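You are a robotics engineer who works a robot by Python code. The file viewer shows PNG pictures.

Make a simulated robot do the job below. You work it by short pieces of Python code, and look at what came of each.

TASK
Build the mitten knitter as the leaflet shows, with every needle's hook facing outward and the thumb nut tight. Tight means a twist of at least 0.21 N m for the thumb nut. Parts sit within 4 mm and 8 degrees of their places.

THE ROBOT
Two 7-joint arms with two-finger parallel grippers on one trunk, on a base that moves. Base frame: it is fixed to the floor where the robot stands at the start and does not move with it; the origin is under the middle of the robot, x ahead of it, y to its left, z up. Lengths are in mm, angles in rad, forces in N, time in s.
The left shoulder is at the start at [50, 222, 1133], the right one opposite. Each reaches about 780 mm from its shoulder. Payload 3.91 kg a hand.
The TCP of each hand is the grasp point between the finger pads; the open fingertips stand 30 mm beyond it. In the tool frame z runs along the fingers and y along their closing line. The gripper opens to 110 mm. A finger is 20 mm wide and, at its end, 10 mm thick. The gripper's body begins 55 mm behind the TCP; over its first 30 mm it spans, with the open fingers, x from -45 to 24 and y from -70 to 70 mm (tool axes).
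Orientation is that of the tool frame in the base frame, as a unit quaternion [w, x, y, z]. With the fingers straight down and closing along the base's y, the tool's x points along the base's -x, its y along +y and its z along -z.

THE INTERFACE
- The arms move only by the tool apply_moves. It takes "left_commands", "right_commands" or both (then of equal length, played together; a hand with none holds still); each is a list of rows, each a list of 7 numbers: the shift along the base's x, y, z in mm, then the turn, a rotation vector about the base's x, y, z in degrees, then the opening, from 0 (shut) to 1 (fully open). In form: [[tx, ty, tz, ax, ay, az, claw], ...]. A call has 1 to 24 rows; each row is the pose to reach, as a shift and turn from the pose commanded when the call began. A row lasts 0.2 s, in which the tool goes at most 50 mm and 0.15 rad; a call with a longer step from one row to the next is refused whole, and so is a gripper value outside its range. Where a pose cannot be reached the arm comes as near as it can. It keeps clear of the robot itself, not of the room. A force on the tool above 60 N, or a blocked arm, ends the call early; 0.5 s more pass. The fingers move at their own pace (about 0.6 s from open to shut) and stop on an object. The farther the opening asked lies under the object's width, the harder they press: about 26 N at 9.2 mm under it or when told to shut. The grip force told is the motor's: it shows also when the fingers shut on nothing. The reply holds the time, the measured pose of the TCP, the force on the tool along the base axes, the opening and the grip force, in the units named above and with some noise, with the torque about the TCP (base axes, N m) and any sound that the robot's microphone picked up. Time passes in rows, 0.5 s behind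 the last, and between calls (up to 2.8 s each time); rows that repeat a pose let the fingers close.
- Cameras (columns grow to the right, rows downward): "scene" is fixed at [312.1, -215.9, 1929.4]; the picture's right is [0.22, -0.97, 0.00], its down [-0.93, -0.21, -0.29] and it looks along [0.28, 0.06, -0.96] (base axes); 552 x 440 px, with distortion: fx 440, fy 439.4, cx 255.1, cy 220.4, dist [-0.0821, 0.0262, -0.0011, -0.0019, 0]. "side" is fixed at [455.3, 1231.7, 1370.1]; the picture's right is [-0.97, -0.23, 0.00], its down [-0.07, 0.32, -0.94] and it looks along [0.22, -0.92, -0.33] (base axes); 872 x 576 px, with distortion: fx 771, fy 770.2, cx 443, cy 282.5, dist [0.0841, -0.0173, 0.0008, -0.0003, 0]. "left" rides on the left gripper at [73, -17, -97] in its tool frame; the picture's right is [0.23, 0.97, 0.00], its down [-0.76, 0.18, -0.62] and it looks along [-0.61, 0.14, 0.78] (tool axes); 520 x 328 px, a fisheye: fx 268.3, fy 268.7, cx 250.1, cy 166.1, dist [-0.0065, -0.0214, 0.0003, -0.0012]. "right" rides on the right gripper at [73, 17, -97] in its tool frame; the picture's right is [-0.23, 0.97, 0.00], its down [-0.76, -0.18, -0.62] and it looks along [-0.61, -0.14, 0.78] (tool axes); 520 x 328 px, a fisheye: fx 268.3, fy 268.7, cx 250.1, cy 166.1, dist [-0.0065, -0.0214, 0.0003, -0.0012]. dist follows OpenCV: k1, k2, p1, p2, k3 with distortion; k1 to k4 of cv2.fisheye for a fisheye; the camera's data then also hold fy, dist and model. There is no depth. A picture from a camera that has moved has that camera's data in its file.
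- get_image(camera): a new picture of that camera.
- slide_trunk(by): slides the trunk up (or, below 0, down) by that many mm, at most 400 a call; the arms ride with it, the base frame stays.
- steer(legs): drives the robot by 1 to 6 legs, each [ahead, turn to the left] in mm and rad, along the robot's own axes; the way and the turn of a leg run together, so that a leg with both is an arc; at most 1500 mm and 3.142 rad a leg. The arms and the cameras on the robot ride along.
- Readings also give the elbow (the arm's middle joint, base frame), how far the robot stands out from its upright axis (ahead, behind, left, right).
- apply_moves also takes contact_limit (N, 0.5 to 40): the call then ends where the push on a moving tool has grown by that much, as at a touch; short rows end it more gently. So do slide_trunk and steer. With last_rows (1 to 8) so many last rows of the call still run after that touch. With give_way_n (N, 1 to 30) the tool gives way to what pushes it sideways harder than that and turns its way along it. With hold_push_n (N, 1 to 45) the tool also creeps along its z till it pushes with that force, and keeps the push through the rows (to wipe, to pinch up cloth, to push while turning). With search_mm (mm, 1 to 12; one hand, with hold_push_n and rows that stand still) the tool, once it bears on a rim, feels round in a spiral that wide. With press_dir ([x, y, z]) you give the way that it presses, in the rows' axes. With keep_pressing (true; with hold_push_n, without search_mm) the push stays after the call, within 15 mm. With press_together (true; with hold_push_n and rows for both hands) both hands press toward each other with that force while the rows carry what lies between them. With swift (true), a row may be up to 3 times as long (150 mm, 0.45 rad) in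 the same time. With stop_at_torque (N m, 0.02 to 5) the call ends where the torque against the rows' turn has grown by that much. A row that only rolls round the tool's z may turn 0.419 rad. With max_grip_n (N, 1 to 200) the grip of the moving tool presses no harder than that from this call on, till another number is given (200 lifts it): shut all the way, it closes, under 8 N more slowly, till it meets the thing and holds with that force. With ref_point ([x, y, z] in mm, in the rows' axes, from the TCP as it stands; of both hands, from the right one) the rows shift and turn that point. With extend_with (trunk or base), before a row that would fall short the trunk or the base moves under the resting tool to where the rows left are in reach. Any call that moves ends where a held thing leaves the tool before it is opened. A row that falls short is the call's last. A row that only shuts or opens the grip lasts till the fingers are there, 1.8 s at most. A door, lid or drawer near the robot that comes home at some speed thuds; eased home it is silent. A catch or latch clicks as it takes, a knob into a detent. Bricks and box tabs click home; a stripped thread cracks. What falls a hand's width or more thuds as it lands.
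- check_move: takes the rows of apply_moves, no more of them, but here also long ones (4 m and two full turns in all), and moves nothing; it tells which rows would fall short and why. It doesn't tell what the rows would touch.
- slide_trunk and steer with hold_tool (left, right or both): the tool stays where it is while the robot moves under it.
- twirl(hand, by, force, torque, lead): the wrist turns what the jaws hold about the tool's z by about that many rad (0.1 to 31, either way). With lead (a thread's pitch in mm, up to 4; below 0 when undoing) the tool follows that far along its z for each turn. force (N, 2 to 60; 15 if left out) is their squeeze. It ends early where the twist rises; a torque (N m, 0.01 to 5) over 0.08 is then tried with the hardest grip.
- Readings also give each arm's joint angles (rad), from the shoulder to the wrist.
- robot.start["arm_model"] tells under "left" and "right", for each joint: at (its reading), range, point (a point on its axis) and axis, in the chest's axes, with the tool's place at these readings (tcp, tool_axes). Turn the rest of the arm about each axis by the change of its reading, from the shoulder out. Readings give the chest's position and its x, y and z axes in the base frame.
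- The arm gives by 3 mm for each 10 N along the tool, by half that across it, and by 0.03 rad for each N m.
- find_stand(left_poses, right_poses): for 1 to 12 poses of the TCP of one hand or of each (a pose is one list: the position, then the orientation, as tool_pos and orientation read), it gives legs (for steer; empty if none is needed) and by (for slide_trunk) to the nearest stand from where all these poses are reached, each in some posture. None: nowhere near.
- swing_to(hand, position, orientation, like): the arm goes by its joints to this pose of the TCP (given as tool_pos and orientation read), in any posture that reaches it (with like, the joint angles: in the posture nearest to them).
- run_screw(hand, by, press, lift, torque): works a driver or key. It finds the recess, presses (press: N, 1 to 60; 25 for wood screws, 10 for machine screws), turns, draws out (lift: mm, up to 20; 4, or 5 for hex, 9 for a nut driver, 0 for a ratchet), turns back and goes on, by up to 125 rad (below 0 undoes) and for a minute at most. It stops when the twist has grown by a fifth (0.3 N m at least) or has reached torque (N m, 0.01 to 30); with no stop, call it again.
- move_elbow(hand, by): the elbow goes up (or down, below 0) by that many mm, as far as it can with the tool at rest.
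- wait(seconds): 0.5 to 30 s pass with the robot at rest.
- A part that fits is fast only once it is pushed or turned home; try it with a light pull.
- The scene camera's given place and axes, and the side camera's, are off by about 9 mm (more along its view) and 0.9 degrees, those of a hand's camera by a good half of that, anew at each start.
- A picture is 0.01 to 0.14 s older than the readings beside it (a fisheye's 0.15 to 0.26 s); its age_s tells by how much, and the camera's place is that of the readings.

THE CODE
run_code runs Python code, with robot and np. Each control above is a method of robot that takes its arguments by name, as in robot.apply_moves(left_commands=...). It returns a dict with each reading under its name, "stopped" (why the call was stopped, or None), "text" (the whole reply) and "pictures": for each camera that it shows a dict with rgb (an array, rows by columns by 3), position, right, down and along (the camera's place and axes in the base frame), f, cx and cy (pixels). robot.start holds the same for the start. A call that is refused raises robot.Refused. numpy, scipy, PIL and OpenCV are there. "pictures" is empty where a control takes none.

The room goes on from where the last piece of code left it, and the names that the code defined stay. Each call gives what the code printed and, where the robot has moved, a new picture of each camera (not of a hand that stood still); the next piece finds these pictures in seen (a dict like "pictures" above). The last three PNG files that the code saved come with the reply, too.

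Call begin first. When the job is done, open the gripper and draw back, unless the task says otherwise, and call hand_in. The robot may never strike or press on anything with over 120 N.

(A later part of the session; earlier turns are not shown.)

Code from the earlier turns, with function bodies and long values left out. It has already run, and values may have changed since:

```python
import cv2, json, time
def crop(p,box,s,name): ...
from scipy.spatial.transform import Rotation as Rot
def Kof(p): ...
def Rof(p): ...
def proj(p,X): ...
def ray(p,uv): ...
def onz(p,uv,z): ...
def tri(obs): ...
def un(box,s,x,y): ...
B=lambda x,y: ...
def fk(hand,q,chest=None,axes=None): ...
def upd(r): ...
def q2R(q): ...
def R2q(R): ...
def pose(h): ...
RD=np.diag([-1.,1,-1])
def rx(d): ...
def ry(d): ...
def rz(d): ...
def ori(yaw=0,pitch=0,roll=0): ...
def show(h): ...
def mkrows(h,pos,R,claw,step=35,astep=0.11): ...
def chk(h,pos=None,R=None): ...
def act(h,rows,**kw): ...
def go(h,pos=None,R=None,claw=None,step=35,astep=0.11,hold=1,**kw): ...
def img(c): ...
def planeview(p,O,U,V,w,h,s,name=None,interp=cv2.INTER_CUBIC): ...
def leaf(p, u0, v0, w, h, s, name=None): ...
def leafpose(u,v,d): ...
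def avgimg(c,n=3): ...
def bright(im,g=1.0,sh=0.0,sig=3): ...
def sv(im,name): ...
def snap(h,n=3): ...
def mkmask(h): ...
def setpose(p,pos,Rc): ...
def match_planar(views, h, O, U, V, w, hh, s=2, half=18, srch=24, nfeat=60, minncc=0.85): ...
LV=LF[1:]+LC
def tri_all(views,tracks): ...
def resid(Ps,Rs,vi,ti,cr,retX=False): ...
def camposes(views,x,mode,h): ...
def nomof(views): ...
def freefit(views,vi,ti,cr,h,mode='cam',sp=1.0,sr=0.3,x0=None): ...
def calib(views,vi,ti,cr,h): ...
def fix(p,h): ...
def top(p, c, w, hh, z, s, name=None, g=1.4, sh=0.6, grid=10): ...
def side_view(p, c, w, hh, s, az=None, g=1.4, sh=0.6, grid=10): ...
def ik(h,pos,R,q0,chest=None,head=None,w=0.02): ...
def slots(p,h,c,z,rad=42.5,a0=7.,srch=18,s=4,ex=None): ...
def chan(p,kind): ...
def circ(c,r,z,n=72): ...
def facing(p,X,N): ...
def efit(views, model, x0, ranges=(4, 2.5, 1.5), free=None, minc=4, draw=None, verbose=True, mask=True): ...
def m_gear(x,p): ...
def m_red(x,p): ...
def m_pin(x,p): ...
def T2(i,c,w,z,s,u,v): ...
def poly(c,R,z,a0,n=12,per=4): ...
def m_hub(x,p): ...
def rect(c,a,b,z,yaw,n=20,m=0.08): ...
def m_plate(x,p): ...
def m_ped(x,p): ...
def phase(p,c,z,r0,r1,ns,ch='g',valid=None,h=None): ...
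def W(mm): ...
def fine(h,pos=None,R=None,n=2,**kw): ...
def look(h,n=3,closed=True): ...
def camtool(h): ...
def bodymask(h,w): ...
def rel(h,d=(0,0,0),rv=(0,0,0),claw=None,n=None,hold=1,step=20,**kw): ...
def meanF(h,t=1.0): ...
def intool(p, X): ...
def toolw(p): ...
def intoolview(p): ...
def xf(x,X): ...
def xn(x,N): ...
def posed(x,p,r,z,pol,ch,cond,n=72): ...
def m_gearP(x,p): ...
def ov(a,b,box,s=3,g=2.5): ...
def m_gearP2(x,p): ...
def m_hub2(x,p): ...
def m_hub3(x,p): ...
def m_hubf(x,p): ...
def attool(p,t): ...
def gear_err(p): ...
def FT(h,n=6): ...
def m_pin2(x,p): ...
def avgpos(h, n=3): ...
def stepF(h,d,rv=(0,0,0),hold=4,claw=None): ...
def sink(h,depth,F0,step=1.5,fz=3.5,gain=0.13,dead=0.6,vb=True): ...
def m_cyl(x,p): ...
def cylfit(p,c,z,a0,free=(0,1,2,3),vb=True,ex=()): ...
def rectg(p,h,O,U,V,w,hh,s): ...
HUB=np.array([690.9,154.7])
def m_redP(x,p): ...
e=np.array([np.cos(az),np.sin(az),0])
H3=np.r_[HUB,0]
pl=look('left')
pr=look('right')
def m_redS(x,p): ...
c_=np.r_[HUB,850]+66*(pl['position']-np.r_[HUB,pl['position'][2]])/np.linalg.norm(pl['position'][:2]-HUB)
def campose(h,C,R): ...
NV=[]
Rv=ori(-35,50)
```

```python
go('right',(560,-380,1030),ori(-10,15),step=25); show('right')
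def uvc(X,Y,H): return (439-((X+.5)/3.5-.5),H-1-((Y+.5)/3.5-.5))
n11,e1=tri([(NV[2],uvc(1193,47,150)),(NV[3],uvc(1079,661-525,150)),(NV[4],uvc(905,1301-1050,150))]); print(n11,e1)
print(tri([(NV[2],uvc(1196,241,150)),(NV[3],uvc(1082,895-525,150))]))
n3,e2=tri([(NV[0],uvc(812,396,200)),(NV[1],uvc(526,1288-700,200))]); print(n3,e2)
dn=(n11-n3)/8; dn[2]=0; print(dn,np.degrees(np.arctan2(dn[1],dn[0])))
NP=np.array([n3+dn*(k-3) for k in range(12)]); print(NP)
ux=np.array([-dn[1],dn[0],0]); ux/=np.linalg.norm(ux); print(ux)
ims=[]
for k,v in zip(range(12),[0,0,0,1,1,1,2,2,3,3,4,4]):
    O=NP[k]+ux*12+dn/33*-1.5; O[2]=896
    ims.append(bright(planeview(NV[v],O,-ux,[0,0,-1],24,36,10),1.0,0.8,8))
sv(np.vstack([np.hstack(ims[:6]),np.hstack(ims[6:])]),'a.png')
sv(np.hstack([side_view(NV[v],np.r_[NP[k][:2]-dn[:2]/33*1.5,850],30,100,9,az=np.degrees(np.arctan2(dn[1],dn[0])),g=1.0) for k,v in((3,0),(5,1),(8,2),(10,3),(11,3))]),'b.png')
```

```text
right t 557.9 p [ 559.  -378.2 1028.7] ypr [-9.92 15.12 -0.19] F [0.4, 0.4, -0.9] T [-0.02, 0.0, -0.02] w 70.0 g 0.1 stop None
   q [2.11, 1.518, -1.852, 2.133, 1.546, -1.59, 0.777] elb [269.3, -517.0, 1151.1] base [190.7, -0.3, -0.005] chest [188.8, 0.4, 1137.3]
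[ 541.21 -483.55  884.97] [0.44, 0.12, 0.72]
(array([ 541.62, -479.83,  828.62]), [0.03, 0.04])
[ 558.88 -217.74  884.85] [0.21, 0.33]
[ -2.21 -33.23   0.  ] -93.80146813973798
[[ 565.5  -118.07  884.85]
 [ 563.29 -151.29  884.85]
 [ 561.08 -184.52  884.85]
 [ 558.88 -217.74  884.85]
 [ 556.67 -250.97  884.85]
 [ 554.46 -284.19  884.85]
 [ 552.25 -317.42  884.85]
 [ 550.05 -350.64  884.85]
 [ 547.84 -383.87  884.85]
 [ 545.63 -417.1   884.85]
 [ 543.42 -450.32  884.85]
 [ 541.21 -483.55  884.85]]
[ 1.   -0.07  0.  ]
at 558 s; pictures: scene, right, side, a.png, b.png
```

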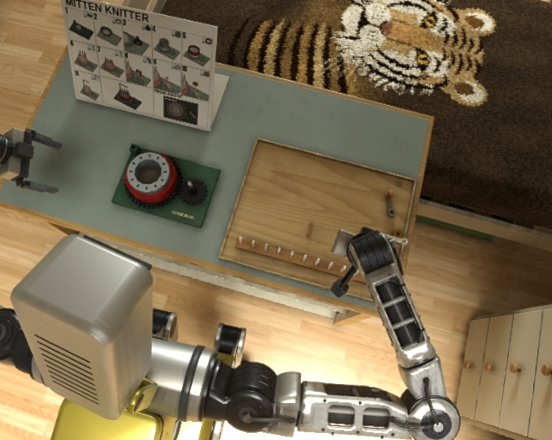

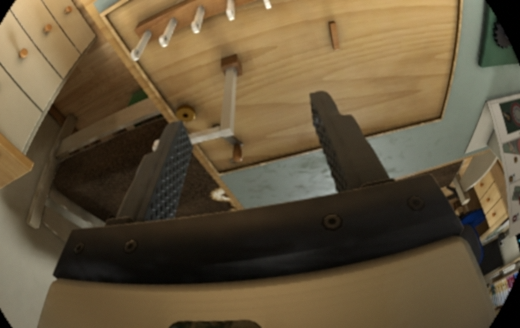

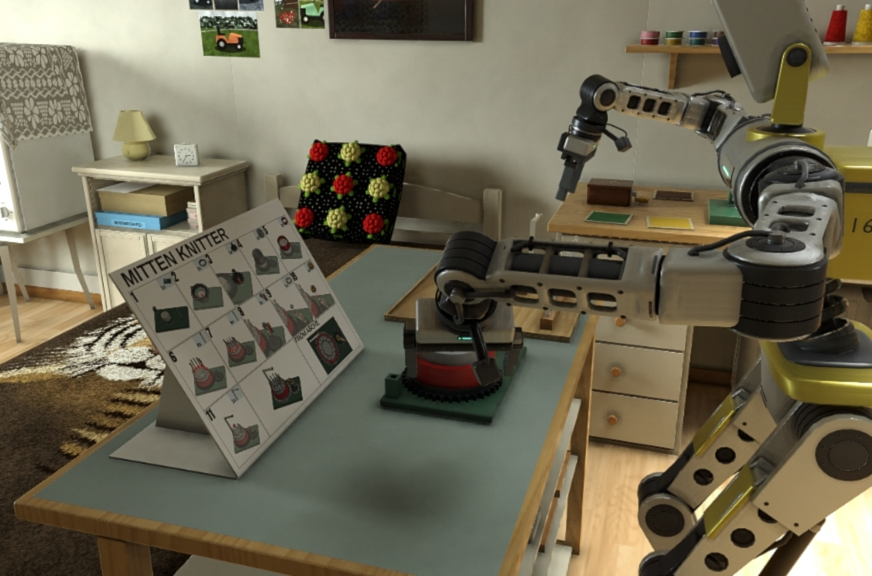

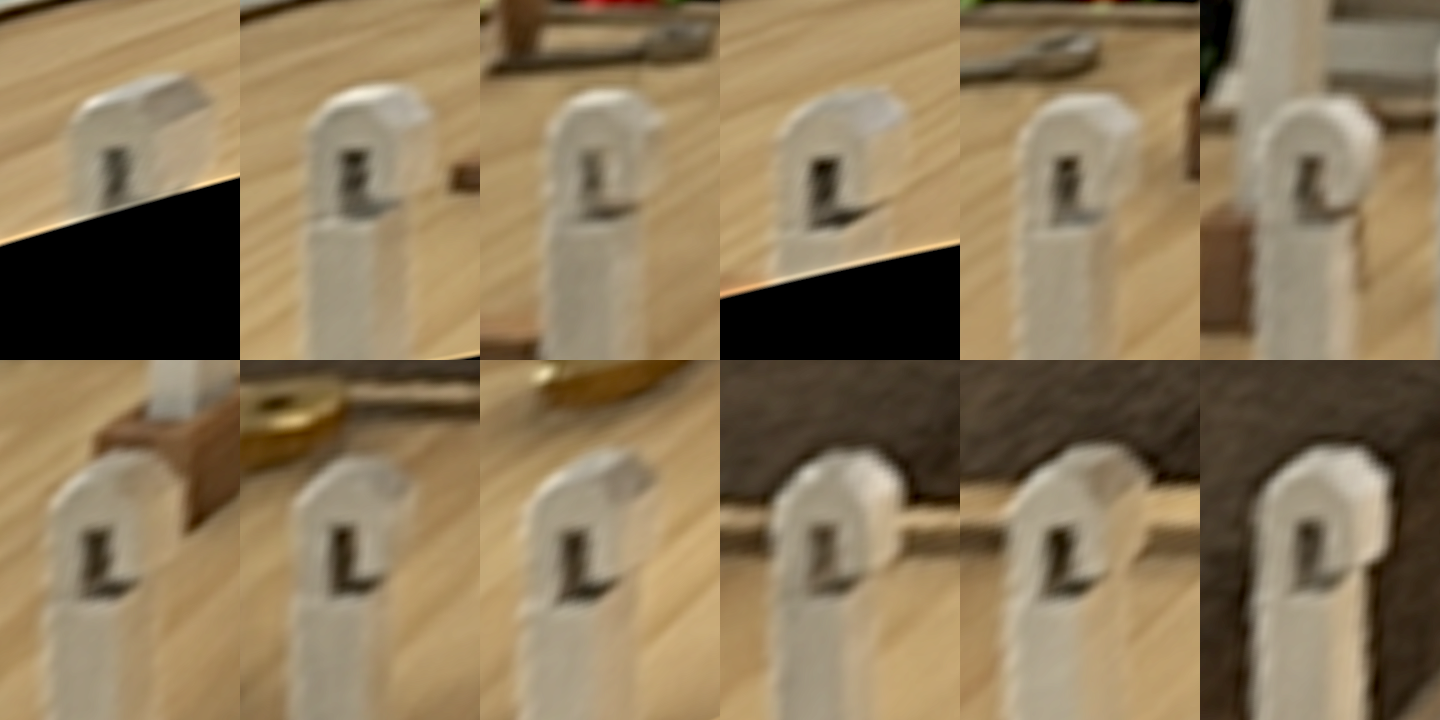

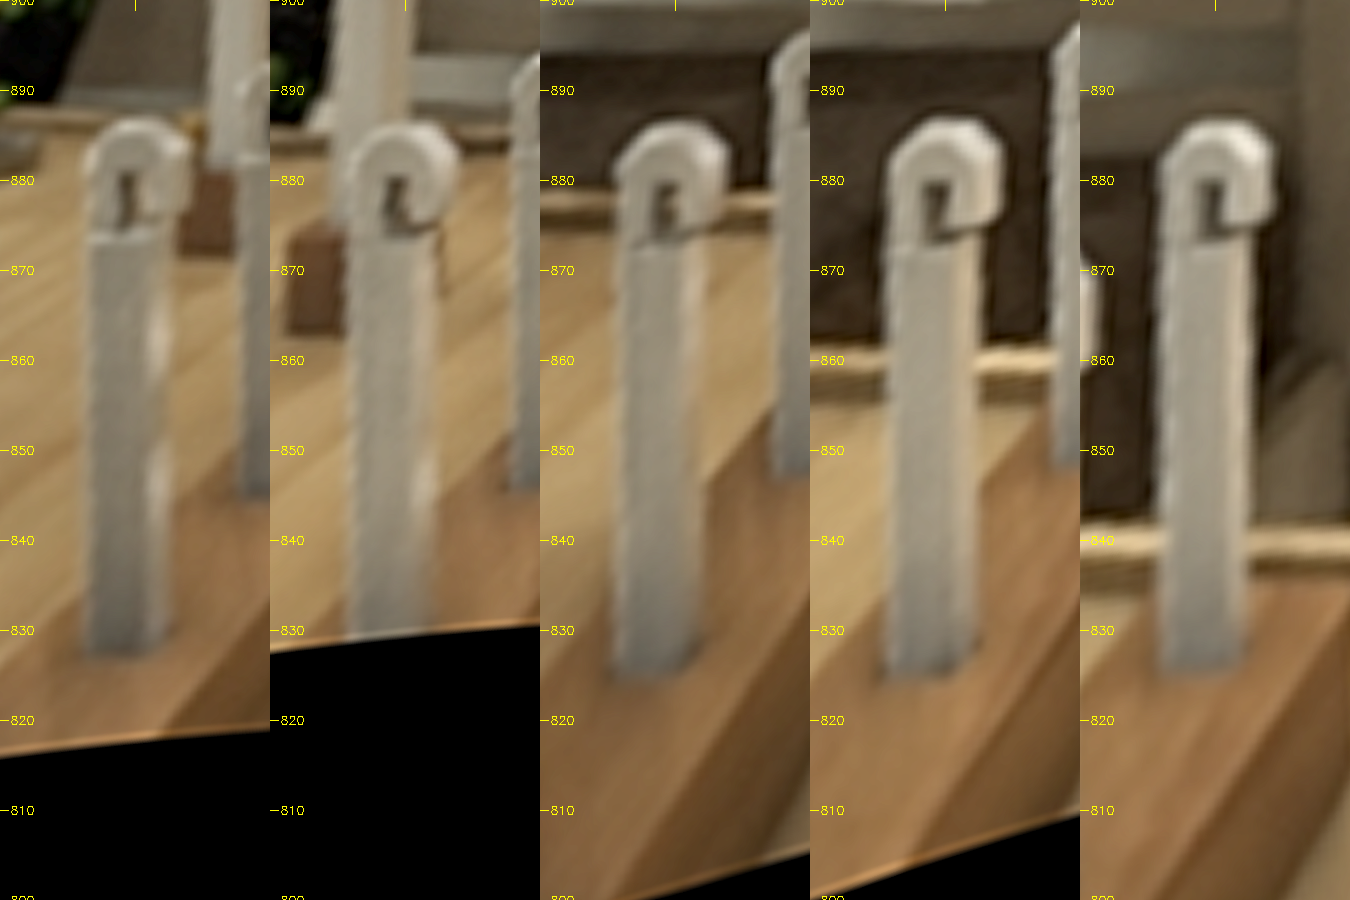

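```python
for th in(0.35,0.45,0.55):
    ch=[189,0,1138]; print('th',th)
    for nm,P_,yw in [('n0',np.r_[NP[0][:2],896],-4),('n0up',np.r_[NP[0][:2],990],-4),('n11',np.r_[NP[11][:2],896],-4),('far',[722,188,975],221),('left',[682,199,940],-79),('near',[647,146,940],11),('washer',[826,-497,837],0),('crank',[760,-485,845],0),('nut',[685,-513,840],0)]:
        az_=np.arctan2(P_[1]+178,P_[0]-332)-th
        q,e_,el=ik('right',np.array(P_,float),ori(yw),np.array([1.85,0.6-az_,-1.9,1.6,1.7,-1.4,1.0-np.radians(yw)+th]),chest=ch,head=th,w=0.1); print(nm,q,round(e_,1),el)
sv(np.hstack([top(intoolview(g),(-39,-22.3),16,16,-3.85,30,g=1.5,sh=0,grid=1) for g in [LV[0]] if False] or [top(pr,HUB+45*np.array([np.cos(np.radians(a)),np.sin(np.radians(a))])+[0,-1],16,16,886.3,30,g=1.0,sh=0,grid=0) for a in(-79,-109,10.9)]),'a.png')
```

```text
th 0.35
n0 [ 1.79  1.16 -2.03  2.33  1.46 -1.32  1.58] 0.0 [ 529.37 -395.02 1158.86]
n0up [ 2.    1.19 -1.87  2.33  1.75 -1.54  1.54] 0.0 [ 517.43 -402.61 1186.3 ]
n11 [ 1.66  2.18 -1.78  1.89  1.48 -1.46  0.14] 0.0 [ 254.52 -483.72 1119.66]
far [ 1.71 -0.04 -1.8   0.75  1.84 -1.51 -2.74] 0.0 [ 578.29  -62.18 1175.86]
left [ 1.69 -0.01 -1.84  0.96  1.82 -1.42  2.66] 0.0 [ 582.7   -69.43 1167.75]
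near [ 1.76  0.21 -1.87  1.39  1.8  -1.35  1.28] 0.0 [ 600.44 -132.99 1187.59]
washer [ 1.29  0.93 -1.71  0.14  1.9  -1.31 -0.47] 15.4 [ 564.05 -341.53 1082.62]
crank [ 1.52  1.33 -1.95  0.9   1.84 -1.23 -0.13] 0.0 [ 491.72 -429.53 1126.07]
nut [ 1.71  1.62 -2.09  1.21  1.7  -1.21 -0.08] 0.0 [ 416.9  -470.76 1128.36]
th 0.45
n0 [ 1.78  1.34 -2.03  2.41  1.42 -1.37  1.59] 0.0 [ 532.18 -398.12 1147.43]
n0up [ 1.99  1.36 -1.84  2.41  1.74 -1.61  1.57] 0.0 [ 524.32 -403.44 1166.7 ]
n11 [ 1.62  2.34 -1.75  1.89  1.49 -1.44  0.08] 0.0 [ 255.71 -466.8  1125.14]
far [ 1.74  0.16 -1.82  0.97  1.84 -1.49 -2.63] 0.0 [ 607.21  -76.24 1183.88]
left [ 1.71  0.16 -1.85  1.13  1.81 -1.4   2.76] 0.0 [ 608.77  -76.68 1174.48]
near [ 1.78  0.36 -1.89  1.51  1.78 -1.34  1.36] 0.0 [ 621.13 -135.04 1190.53]
washer [ 1.24  1.06 -1.68  0.14  1.95 -1.33 -0.5 ] 9.0 [ 576.96 -337.21 1082.35]
crank [ 1.61  1.5  -2.05  0.96  1.83 -1.22 -0.14] 0.0 [ 493.43 -428.23 1130.21]
nut [ 1.78  1.8  -2.09  1.24  1.63 -1.26 -0.11] 0.0 [ 414.35 -463.96 1117.66]
th 0.55
n0 [ 1.76  1.53 -2.01  2.48  1.38 -1.41  1.58] 0.0 [ 529.13 -400.15 1135.19]
n0up [ 1.98  1.54 -1.78  2.49  1.73 -1.68  1.57] 0.0 [ 526.6  -401.97 1145.36]
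n11 [ 1.59  2.49 -1.74  1.88  1.51 -1.42  0.01] 0.0 [ 258.33 -447.82 1130.99]
far [ 1.77  0.34 -1.84  1.14  1.82 -1.47 -2.54] 0.0 [ 631.03  -84.94 1189.21]
left [ 1.74  0.33 -1.87  1.28  1.79 -1.38  2.84] 0.0 [ 631.49  -80.91 1179.38]
near [ 1.8   0.51 -1.9   1.63  1.76 -1.34  1.42] 0.0 [ 639.92 -135.86 1191.81]
washer [ 1.14  1.19 -1.65  0.14  2.03 -1.33 -0.54] 4.8 [ 587.73 -331.57 1082.29]
crank [ 1.76  1.68 -2.14  1.    1.77 -1.24 -0.15] 0.0 [ 492.46 -423.84 1124.6 ]
nut [ 1.78  1.97 -2.03  1.25  1.58 -1.29 -0.15] 0.0 [ 413.96 -452.74 1109.04]
at 558 s; pictures: a.png
```

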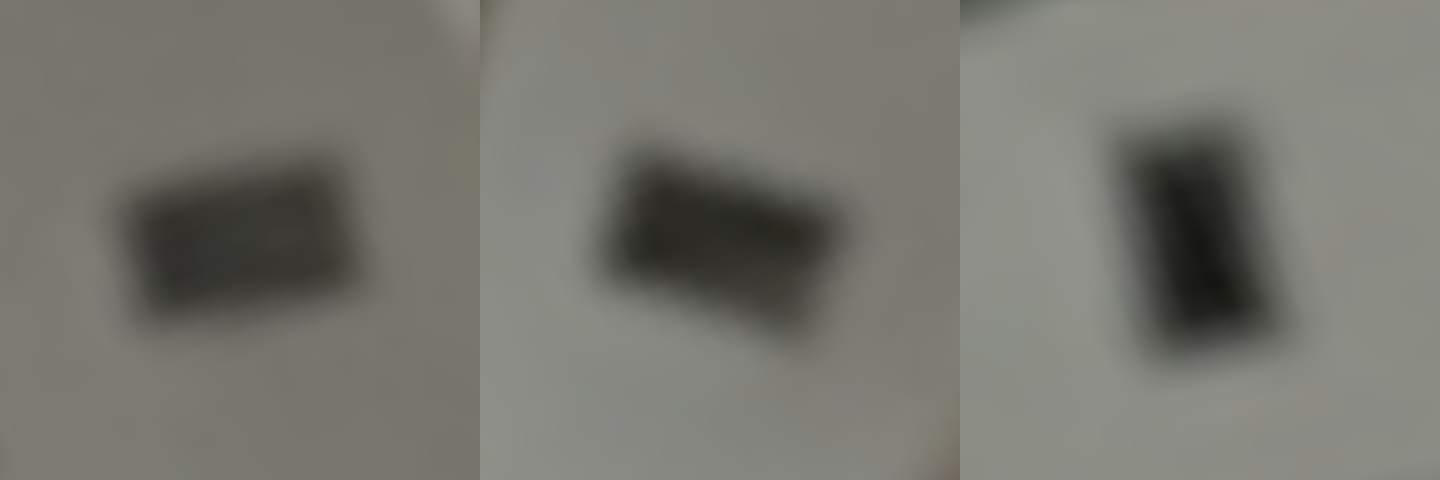

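```python
go('left',(600,380,1020),ori(-60,25))
r=upd(robot.steer(legs=[[0,0.4]])); print(r['stopped']); show('right'); show('left')
```

```text
None
right t 560.6 p [ 677.4 -205.9 1027.8] ypr [12.88 15.02 -0.19] F [0.7, 0.1, 0.3] T [0.02, -0.03, 0.0] w 70.0 g 0.1 stop None
   q [2.108, 1.517, -1.852, 2.131, 1.545, -1.588, 0.778] elb [466.8, -447.6, 1150.3] base [188.4, -4.0, 0.396] chest [188.7, 0.1, 1137.3]
left t 560.6 p [ 419.1  511.8 1019.8] ypr [-36.93  25.09  -0.39] F [-0.1, -0.4, 0.4] T [0.01, 0.02, 0.01] w 110.1 g 0.0 stop None
   q [1.55, 1.491, -1.372, 1.787, 1.906, -1.421, -0.738] elb [72.6, 514.6, 1138.9] base [188.4, -4.0, 0.396] chest [188.7, 0.1, 1137.3]
at 561 s; pictures: scene, right, left, side
```

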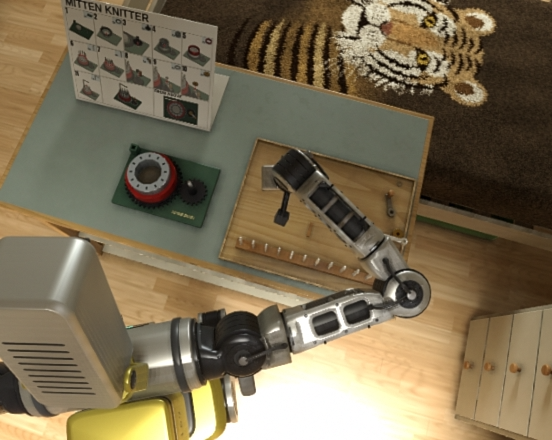

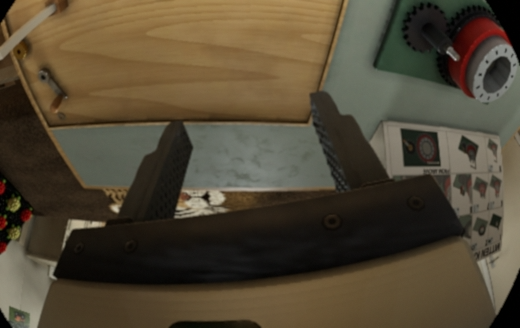

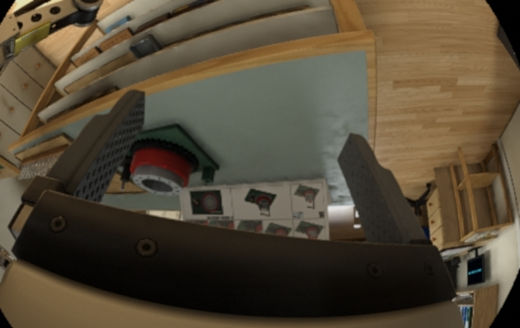

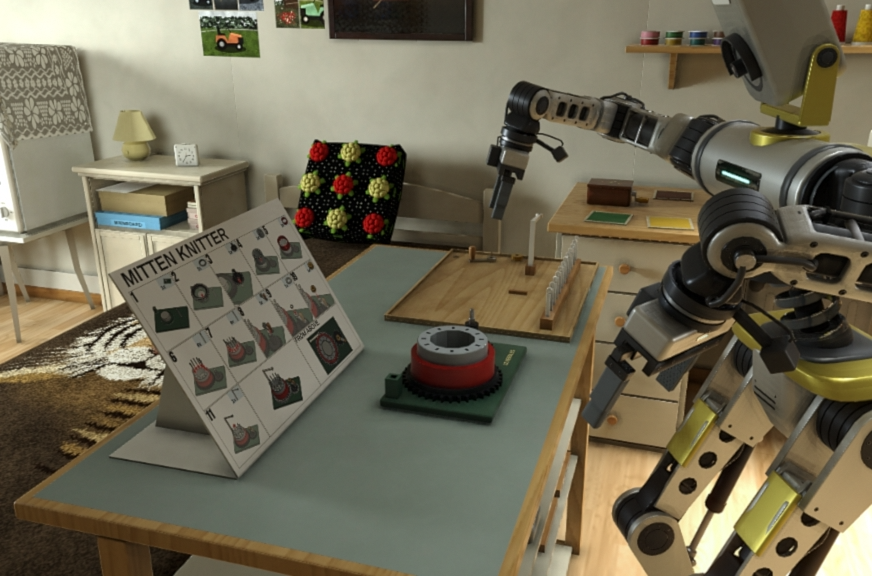

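```python
YN=-3.8
go('right',np.r_[NP[0][:2]+[1,0],985],ori(YN),claw=W(15)); go('right',np.r_[NP[0][:2]+[1,0],924],ori(YN),step=15); show('right')
p=look('right'); pv=intoolview(p); n0=p
crop(p['rgb'],(170,0,330,140),7,'a.png')
def frontview(pv,x,z0,z1,s=10,w=30,g=1.0):
    im=bright(planeview(pv,[x,w/2,z1],[0,-1,0],[0,0,-1],w,z1-z0,s),g,0.6,6)
    for z in range(int(np.ceil(z0/10))*10,int(z1)+1,10):
        v=int((z1-z)*s); cv2.line(im,(0,v),(8,v),(255,0,0),1); cv2.putText(im,str(z),(10,v+4),0,0.4,(255,0,0),1)
    for v in range(0,im.shape[0],40): cv2.line(im,(int(w*s/2),v),(int(w*s/2),v+4),(255,0,0),1)
    return im
sv(frontview(pv,-3.5,-110,-20),'b.png'); print(toolw(p)[0])
```

```text
right t 563.8 p [ 567.1 -118.7  923.7] ypr [-4.13 -0.13  0.34] F [-0.5, -0.4, 0.3] T [-0.01, -0.03, 0.01] w 15.5 g 0.1 stop None
   q [1.894, 1.264, -2.007, 2.379, 1.548, -1.407, 1.562] elb [524.7, -400.5, 1159.1] base [188.4, -4.0, 0.396] chest [190.3, 0.0, 1132.6]
[ 566.97 -118.37  924.03]
at 564 s; pictures: scene, right, side, a.png, b.png
```

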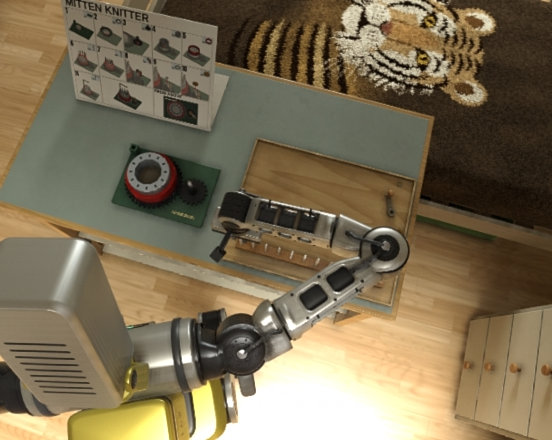

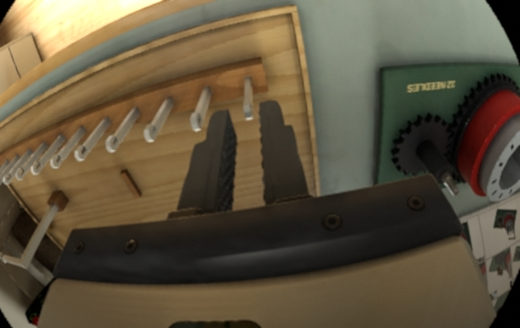

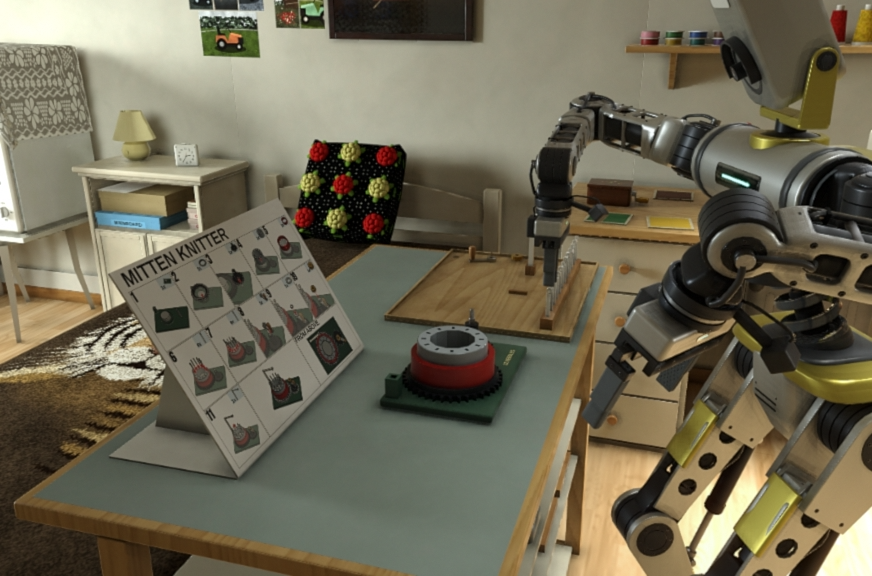

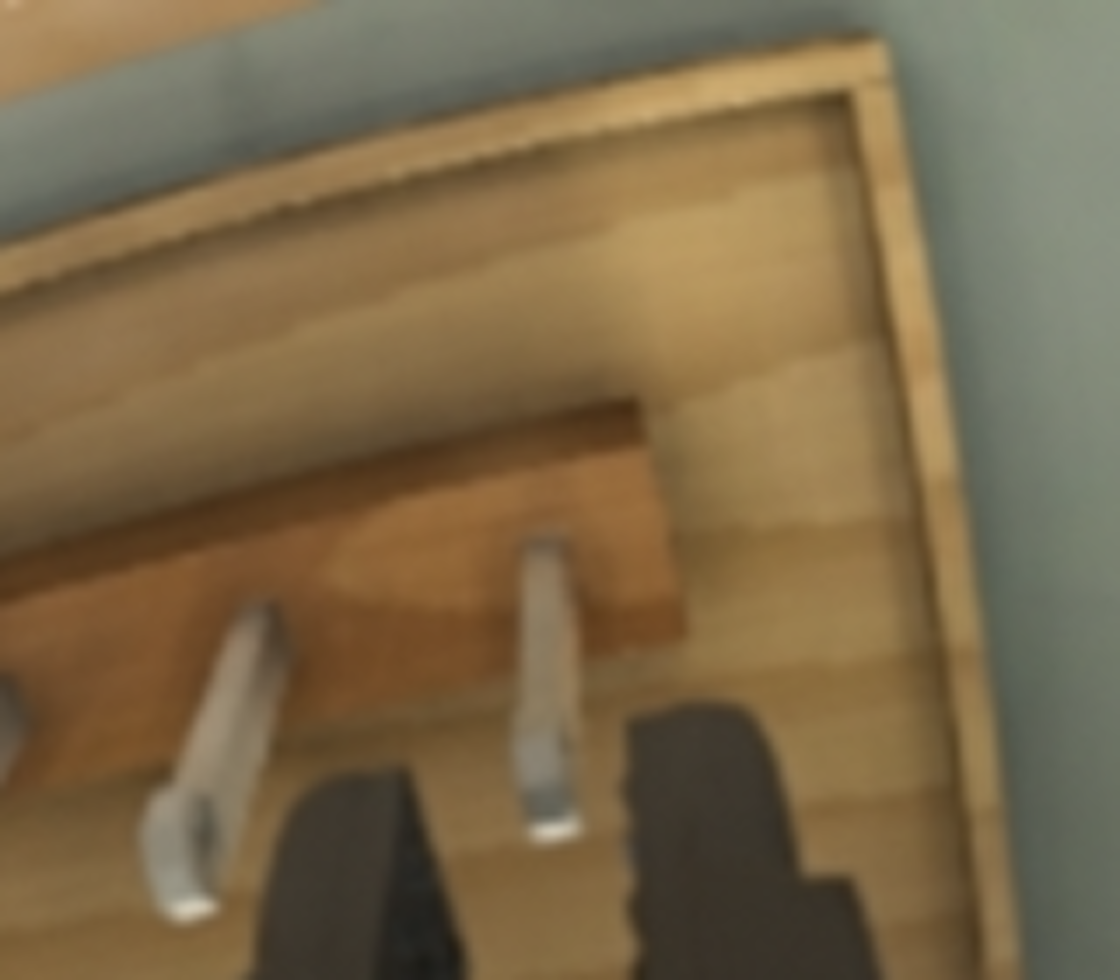

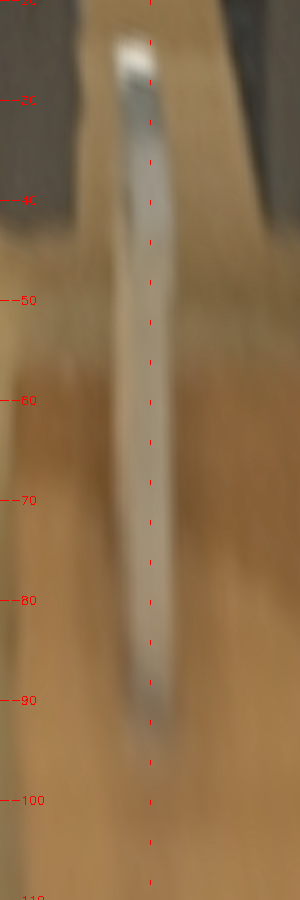

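```python
F0,_=FT('right',2)
rel('right',(0,0,-28),step=7,contact_limit=3); pa=look('right')
rel('right',claw=0,n=1,hold=3); show('right'); print(meanF('right')-F0); pb=look('right'); print(toolw(pb)[0])
for i in range(3):
    F,T=stepF('right',(0,0,2)); print(F-F0)
r=rel('right',(0,0,24),step=4,contact_limit=5); print(meanF('right')-F0)
rel('right',(0,0,64),step=16); pc=look('right'); show('right')
sv(np.hstack([frontview(intoolview(q),-3.5,-100,0) for q in(pa,pb,pc)]),'b.png')
crop(pc['rgb'],(190,30,310,170),7,'a.png')
```

```text
right t 568.6 p [ 566.9 -117.7  895.6] ypr [-4.13 -0.13  0.34] F [-0.8, 0.1, 0.2] T [0.02, -0.05, -0.01] w 3.3 g 25.9 stop None
   q [1.817, 1.248, -2.044, 2.365, 1.456, -1.344, 1.58] elb [533.2, -398.8, 1153.3] base [188.4, -4.0, 0.396] chest [190.3, 0.0, 1132.5]
[ 0.01  0.23 -0.56]
[ 567.23 -117.8   895.87]
[-0.04  0.05 -0.5 ]
[ 0.13  0.51 -0.69]
[-0.66 -0.21 -0.45]
[ 0.12 -0.13 -0.49]
right t 577.7 p [ 567.4 -118.3  990. ] ypr [-4.13 -0.13  0.34] F [-0.2, -0.4, 0.5] T [-0.01, -0.04, -0.02] w 3.3 g 26.6 stop None
   q [2.059, 1.265, -1.901, 2.363, 1.773, -1.562, 1.541] elb [518.6, -403.8, 1176.8] base [188.4, -4.0, 0.396] chest [188.2, -0.5, 1131.4]
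at 578 s; pictures: scene, right, side, b.png, a.png
```

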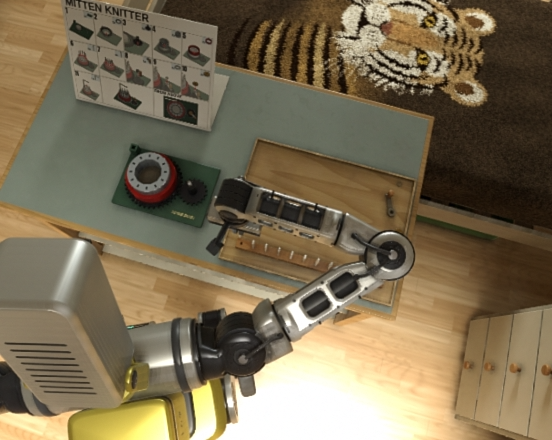

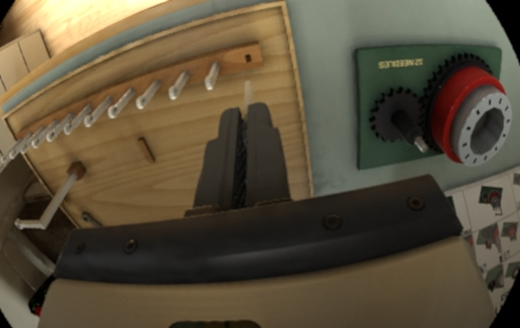

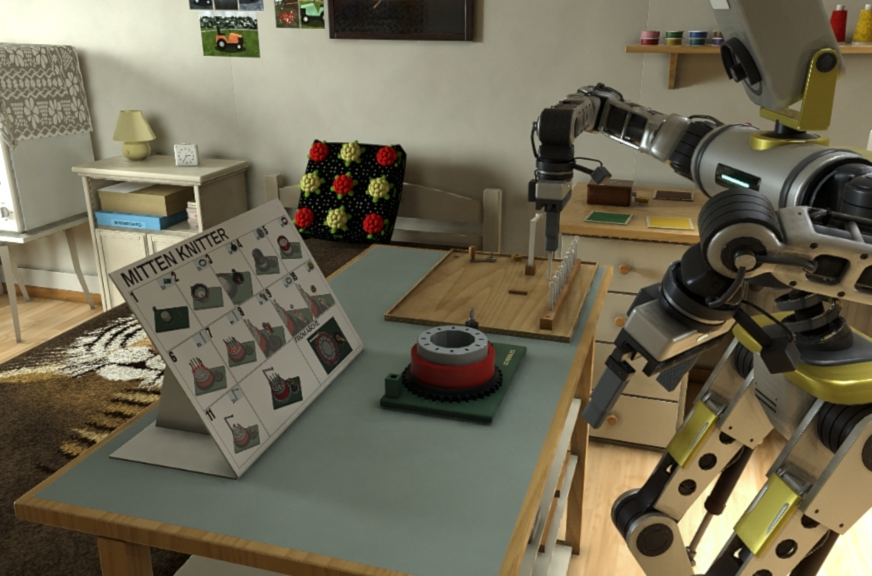

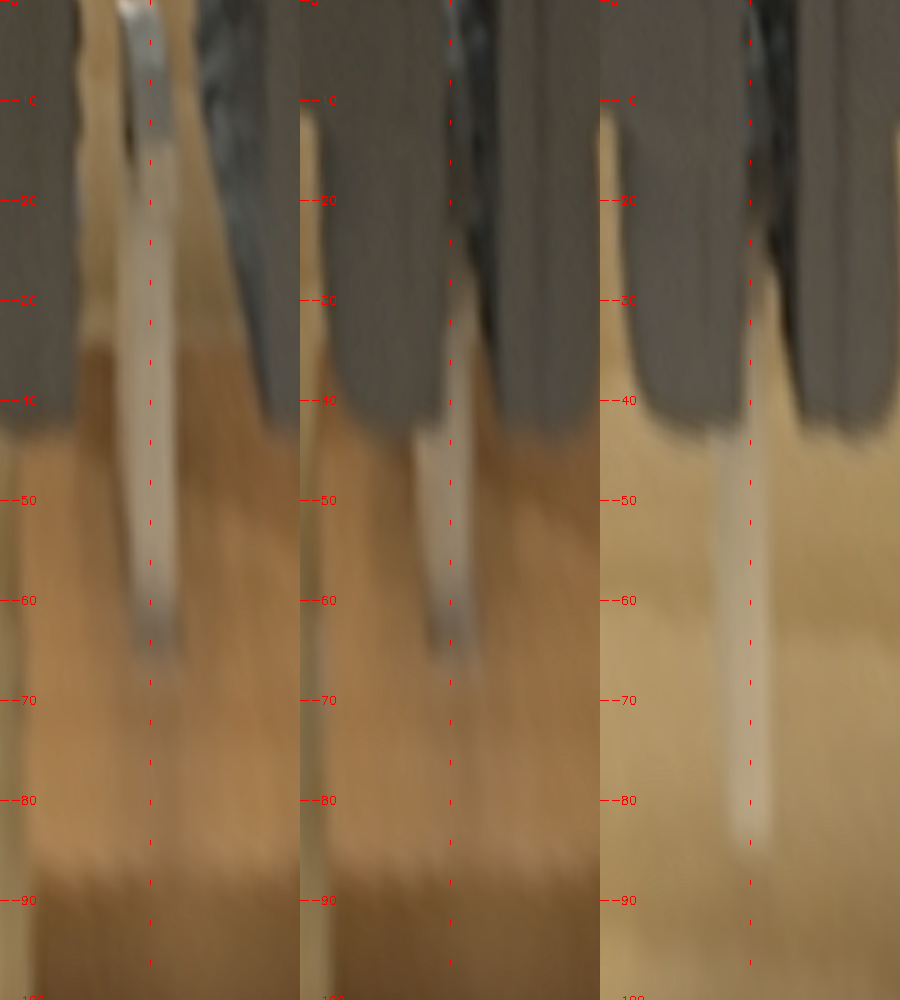

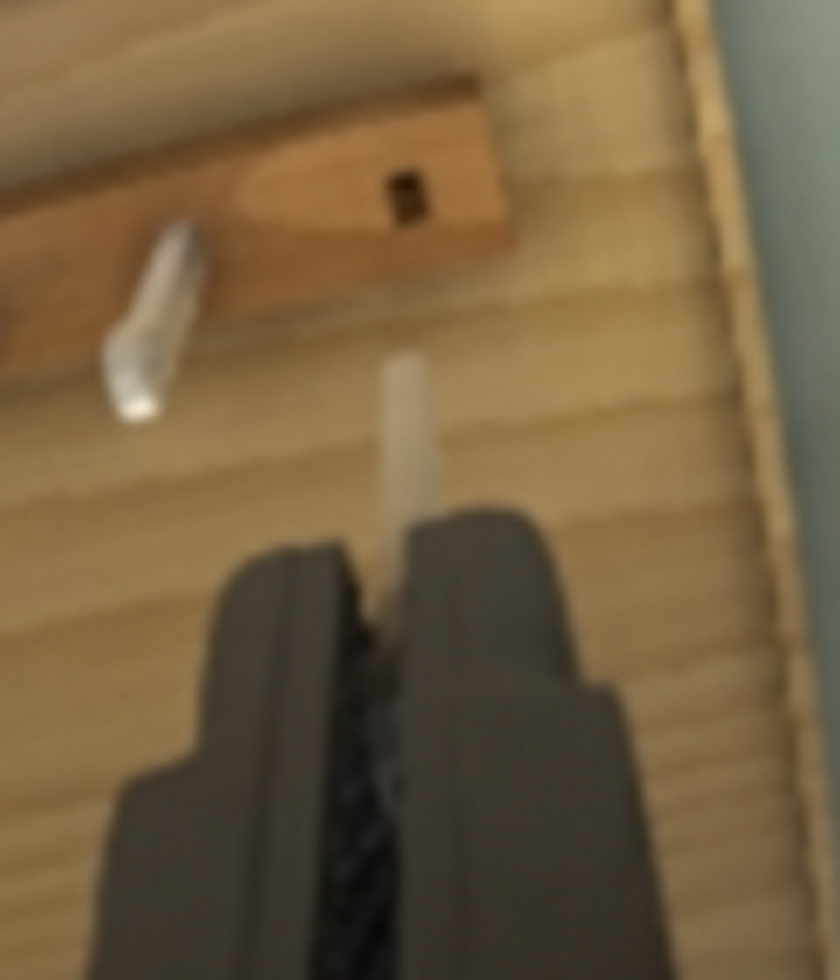

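```python
HUB=np.array([690.8,154.3]); H3=np.r_[HUB,0]
az=np.radians(112); eL=np.array([np.cos(az),np.sin(az),0]); RLv=ori(-68,50); TLv=H3+eL*140+[0,0,905]
print(chk('left',TLv+eL*40+[0,0,60],RLv)); go('left',TLv+eL*40+[0,0,60],RLv,claw=1); print(chk('left',TLv,RLv)); go('left',TLv,RLv,step=15); show('left')
Tm=H3+eL*75+[0,0,1000]
print(chk('right',Tm,ori(22))); go('right',(640,50,1000),ori(15)); go('right',Tm,ori(22),step=20); show('right')
pl=look('left'); pr=look('right'); t,R=toolw(pr)
sv(side_view(pl,t-[0,0,60],50,100,9,az=-68,g=1.5),'a.png')
sv(frontview(intoolview(pr),-3.5,-100,0,g=1.5),'b.png'); print(t)
```

```text
every row is in reach
every row is in reach
left t 581.6 p [639.5 282.9 903.6] ypr [-67.84  49.95  -0.07] F [-0.7, 0.5, 1.0] T [0.02, 0.01, 0.01] w 110.1 g 0.0 stop None
   q [1.239, 0.654, -1.384, 1.309, 2.122, -1.044, -1.204] elb [299.3, 468.3, 1057.9] base [188.4, -4.0, 0.396] chest [189.3, -0.1, 1134.4]
every row is in reach
right t 585.9 p [664.1 222.9 999.9] ypr [21.9  -0.09  0.13] F [-0.2, 0.4, 0.3] T [0.01, -0.01, -0.02] w 3.3 g 26.2 stop None
   q [1.794, -0.002, -1.768, 0.977, 1.869, -1.534, 0.967] elb [582.8, -54.6, 1191.6] base [188.4, -4.0, 0.396] chest [190.0, -1.0, 1132.1]
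[663.84 222.55 999.66]
at 587 s; pictures: scene, right, left, side, a.png, b.png
```

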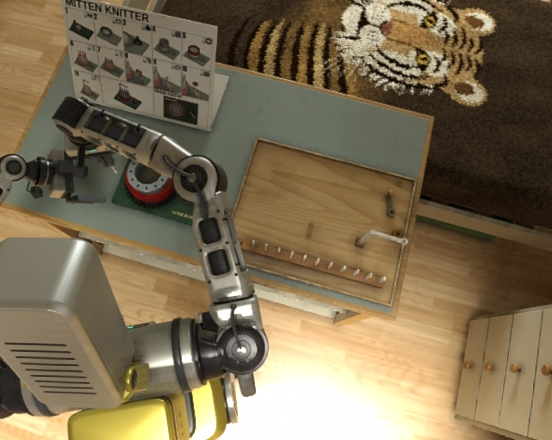

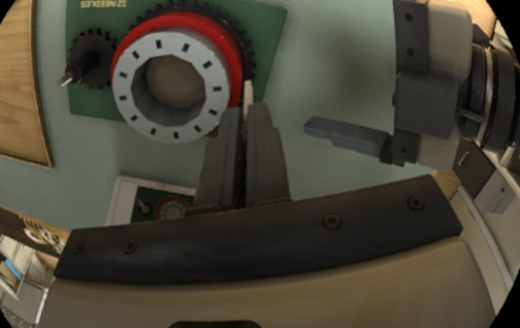

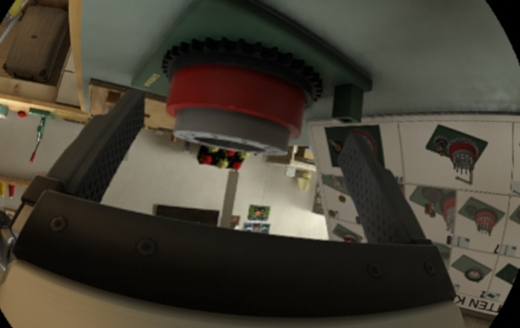

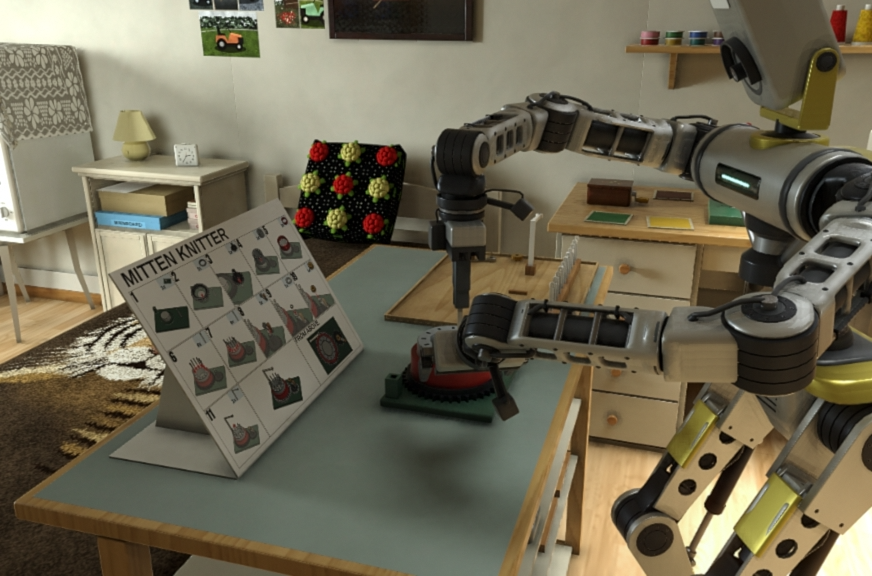

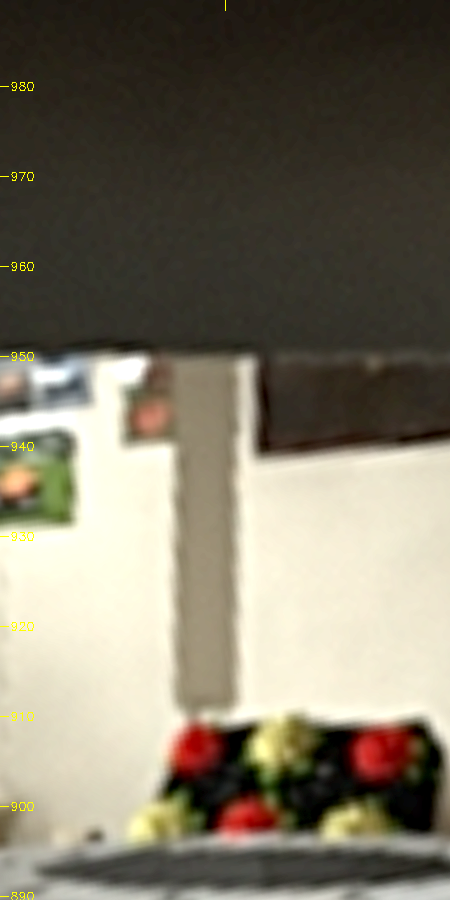

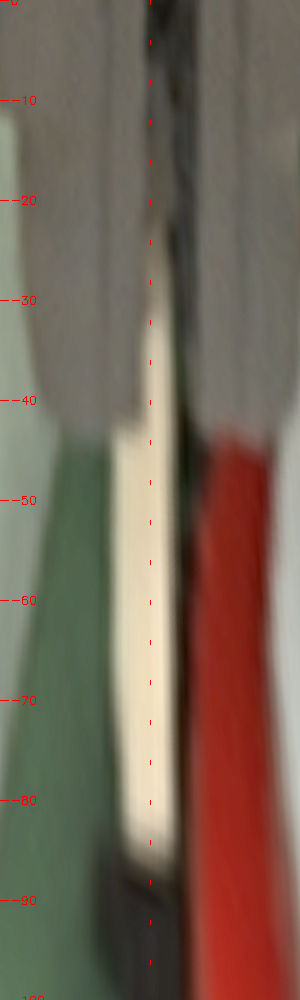

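```python
A0=10.9; ZC=886.2
def tipmeas(p,xf_=-3.5,vb=True):
    pv=intoolview(p); s=10
    im=planeview(pv,[xf_,8,-60],[0,-1,0],[0,0,-1],16,40,s).astype(np.float32)
    im=cv2.GaussianBlur(im,(0,0),2)
    col=im[:,68:92].mean(1); g=np.linalg.norm(col[8:]-col[:-8],axis=1); zz=-60-(np.arange(len(g))+4.5)/s
    m=(zz<-76)&(zz>-95); k=np.argmax(g*m); w=np.clip(g-0.6*g[k],0,None)*(abs(np.arange(len(g))-k)<20); z=(w*zz).sum()/w.sum()
    k0=int((-60-z)*s); row=im[k0-110:k0-35].mean(0); gy=np.linalg.norm(row[4:]-row[:-4],axis=1); yy=8-(np.arange(len(gy))+2.5)/s
    out=[]
    for lo,hi in((-4,-0.5),(1,5.5)):
        m=(yy>lo)&(yy<hi); j=np.argmax(gy*m); w=np.clip(gy-0.6*gy[j],0,None)*(abs(np.arange(len(gy))-j)<8); out.append((w*yy).sum()/w.sum())
    if vb: print('tip z@x=-3.5',round(z,2),'contrast',round(float(g[k]),1),'y edges',np.array(out))
    return z,out
CT=camtool('right'); CF=RD@CT['position']; print(CF)
def tipx(zr,ztip): # centre x of the needle's tip if its end is at ztip
    return CF[0]+(-3.5-CF[0])*(ztip-CF[2])/(zr-CF[2])+3.5
for q in(pc,pr): z,o=tipmeas(q); print(tipx(z,-89))
def slotpos(a): return HUB+45*np.array([np.cos(np.radians(a)),np.sin(np.radians(a))])
def needlemask(p):
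    m=p['mask'].copy(); ct=camtool('right')
    pts=[(x,y,z) for x in(-5,4) for y in(-2.3,2.3) for z in(30,89)]
    cv2.fillConvexPoly(m,cv2.convexHull(proj(ct,pts).round().astype(np.int32)),0); return m
def slot_in_tool(p,a,ex=(),vb=True,mask=None):
    t,R=toolw(p); Rf=R@RD; c=Rf.T@(np.r_[HUB,ZC]-t); yaw=np.degrees(np.arctan2(Rf[1,0],Rf[0,0]))
    pv=intoolview(p); pv['mask']=needlemask(p) if mask is None else mask
    x=cylfit(pv,c[:2],c[2],A0-yaw,free=range(6),vb=vb,ex=ex)
    an=np.radians(x[3]+30*round((a-A0)/30)); X=Rot.from_rotvec(np.r_[x[4:6],0]/57.3).apply(45*np.array([np.cos(an),np.sin(an),0]))+x[:3]
    return X,(np.degrees(an)+90)%180-90,x,Rf
aS=A0-90; yS=aS+180
go('right',np.r_[slotpos(aS),1000],ori(yS),step=20); go('right',np.r_[slotpos(aS)-(rz(yS)@[1.2,0,0])[:2],981],ori(yS),step=10); show('right')
p=look('right'); X,da,x,Rf=slot_in_tool(p,aS); print(X,da); tipmeas(p)
crop(bright(p['rgb'],1.3),(170,30,330,170),7,'a.png')
```

```text
[-71.04  17.87 100.52]
tip z@x=-3.5 -84.75 contrast 11.5 y edges [-2.05  2.03]
1.5477120638979756
tip z@x=-3.5 -85.09 contrast 31.2 y edges [-2.24  2.67]
1.4215327341418913
right t 590.6 p [701.7 107.5 981.2] ypr [100.71  -0.22   0.26] F [-0.2, 0.3, -0.4] T [-0.02, 0.01, -0.02] w 3.3 g 26.0 stop None
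   q [1.756, 0.394, -1.726, 1.353, 1.756, -1.531, -0.419] elb [614.2, -168.8, 1180.6] base [188.4, -4.0, 0.396] chest [189.4, -0.1, 1132.0]
cyl [ 46.69   0.13 -95.04 -89.85   0.32   0.47] [6, 7, 8, 10] rms 0.01
[  1.69   0.01 -94.67] 0.1527037283880759
tip z@x=-3.5 -90.45 contrast 19.0 y edges [-2.32  3.47]
at 591 s; pictures: scene, right, side, a.png
```

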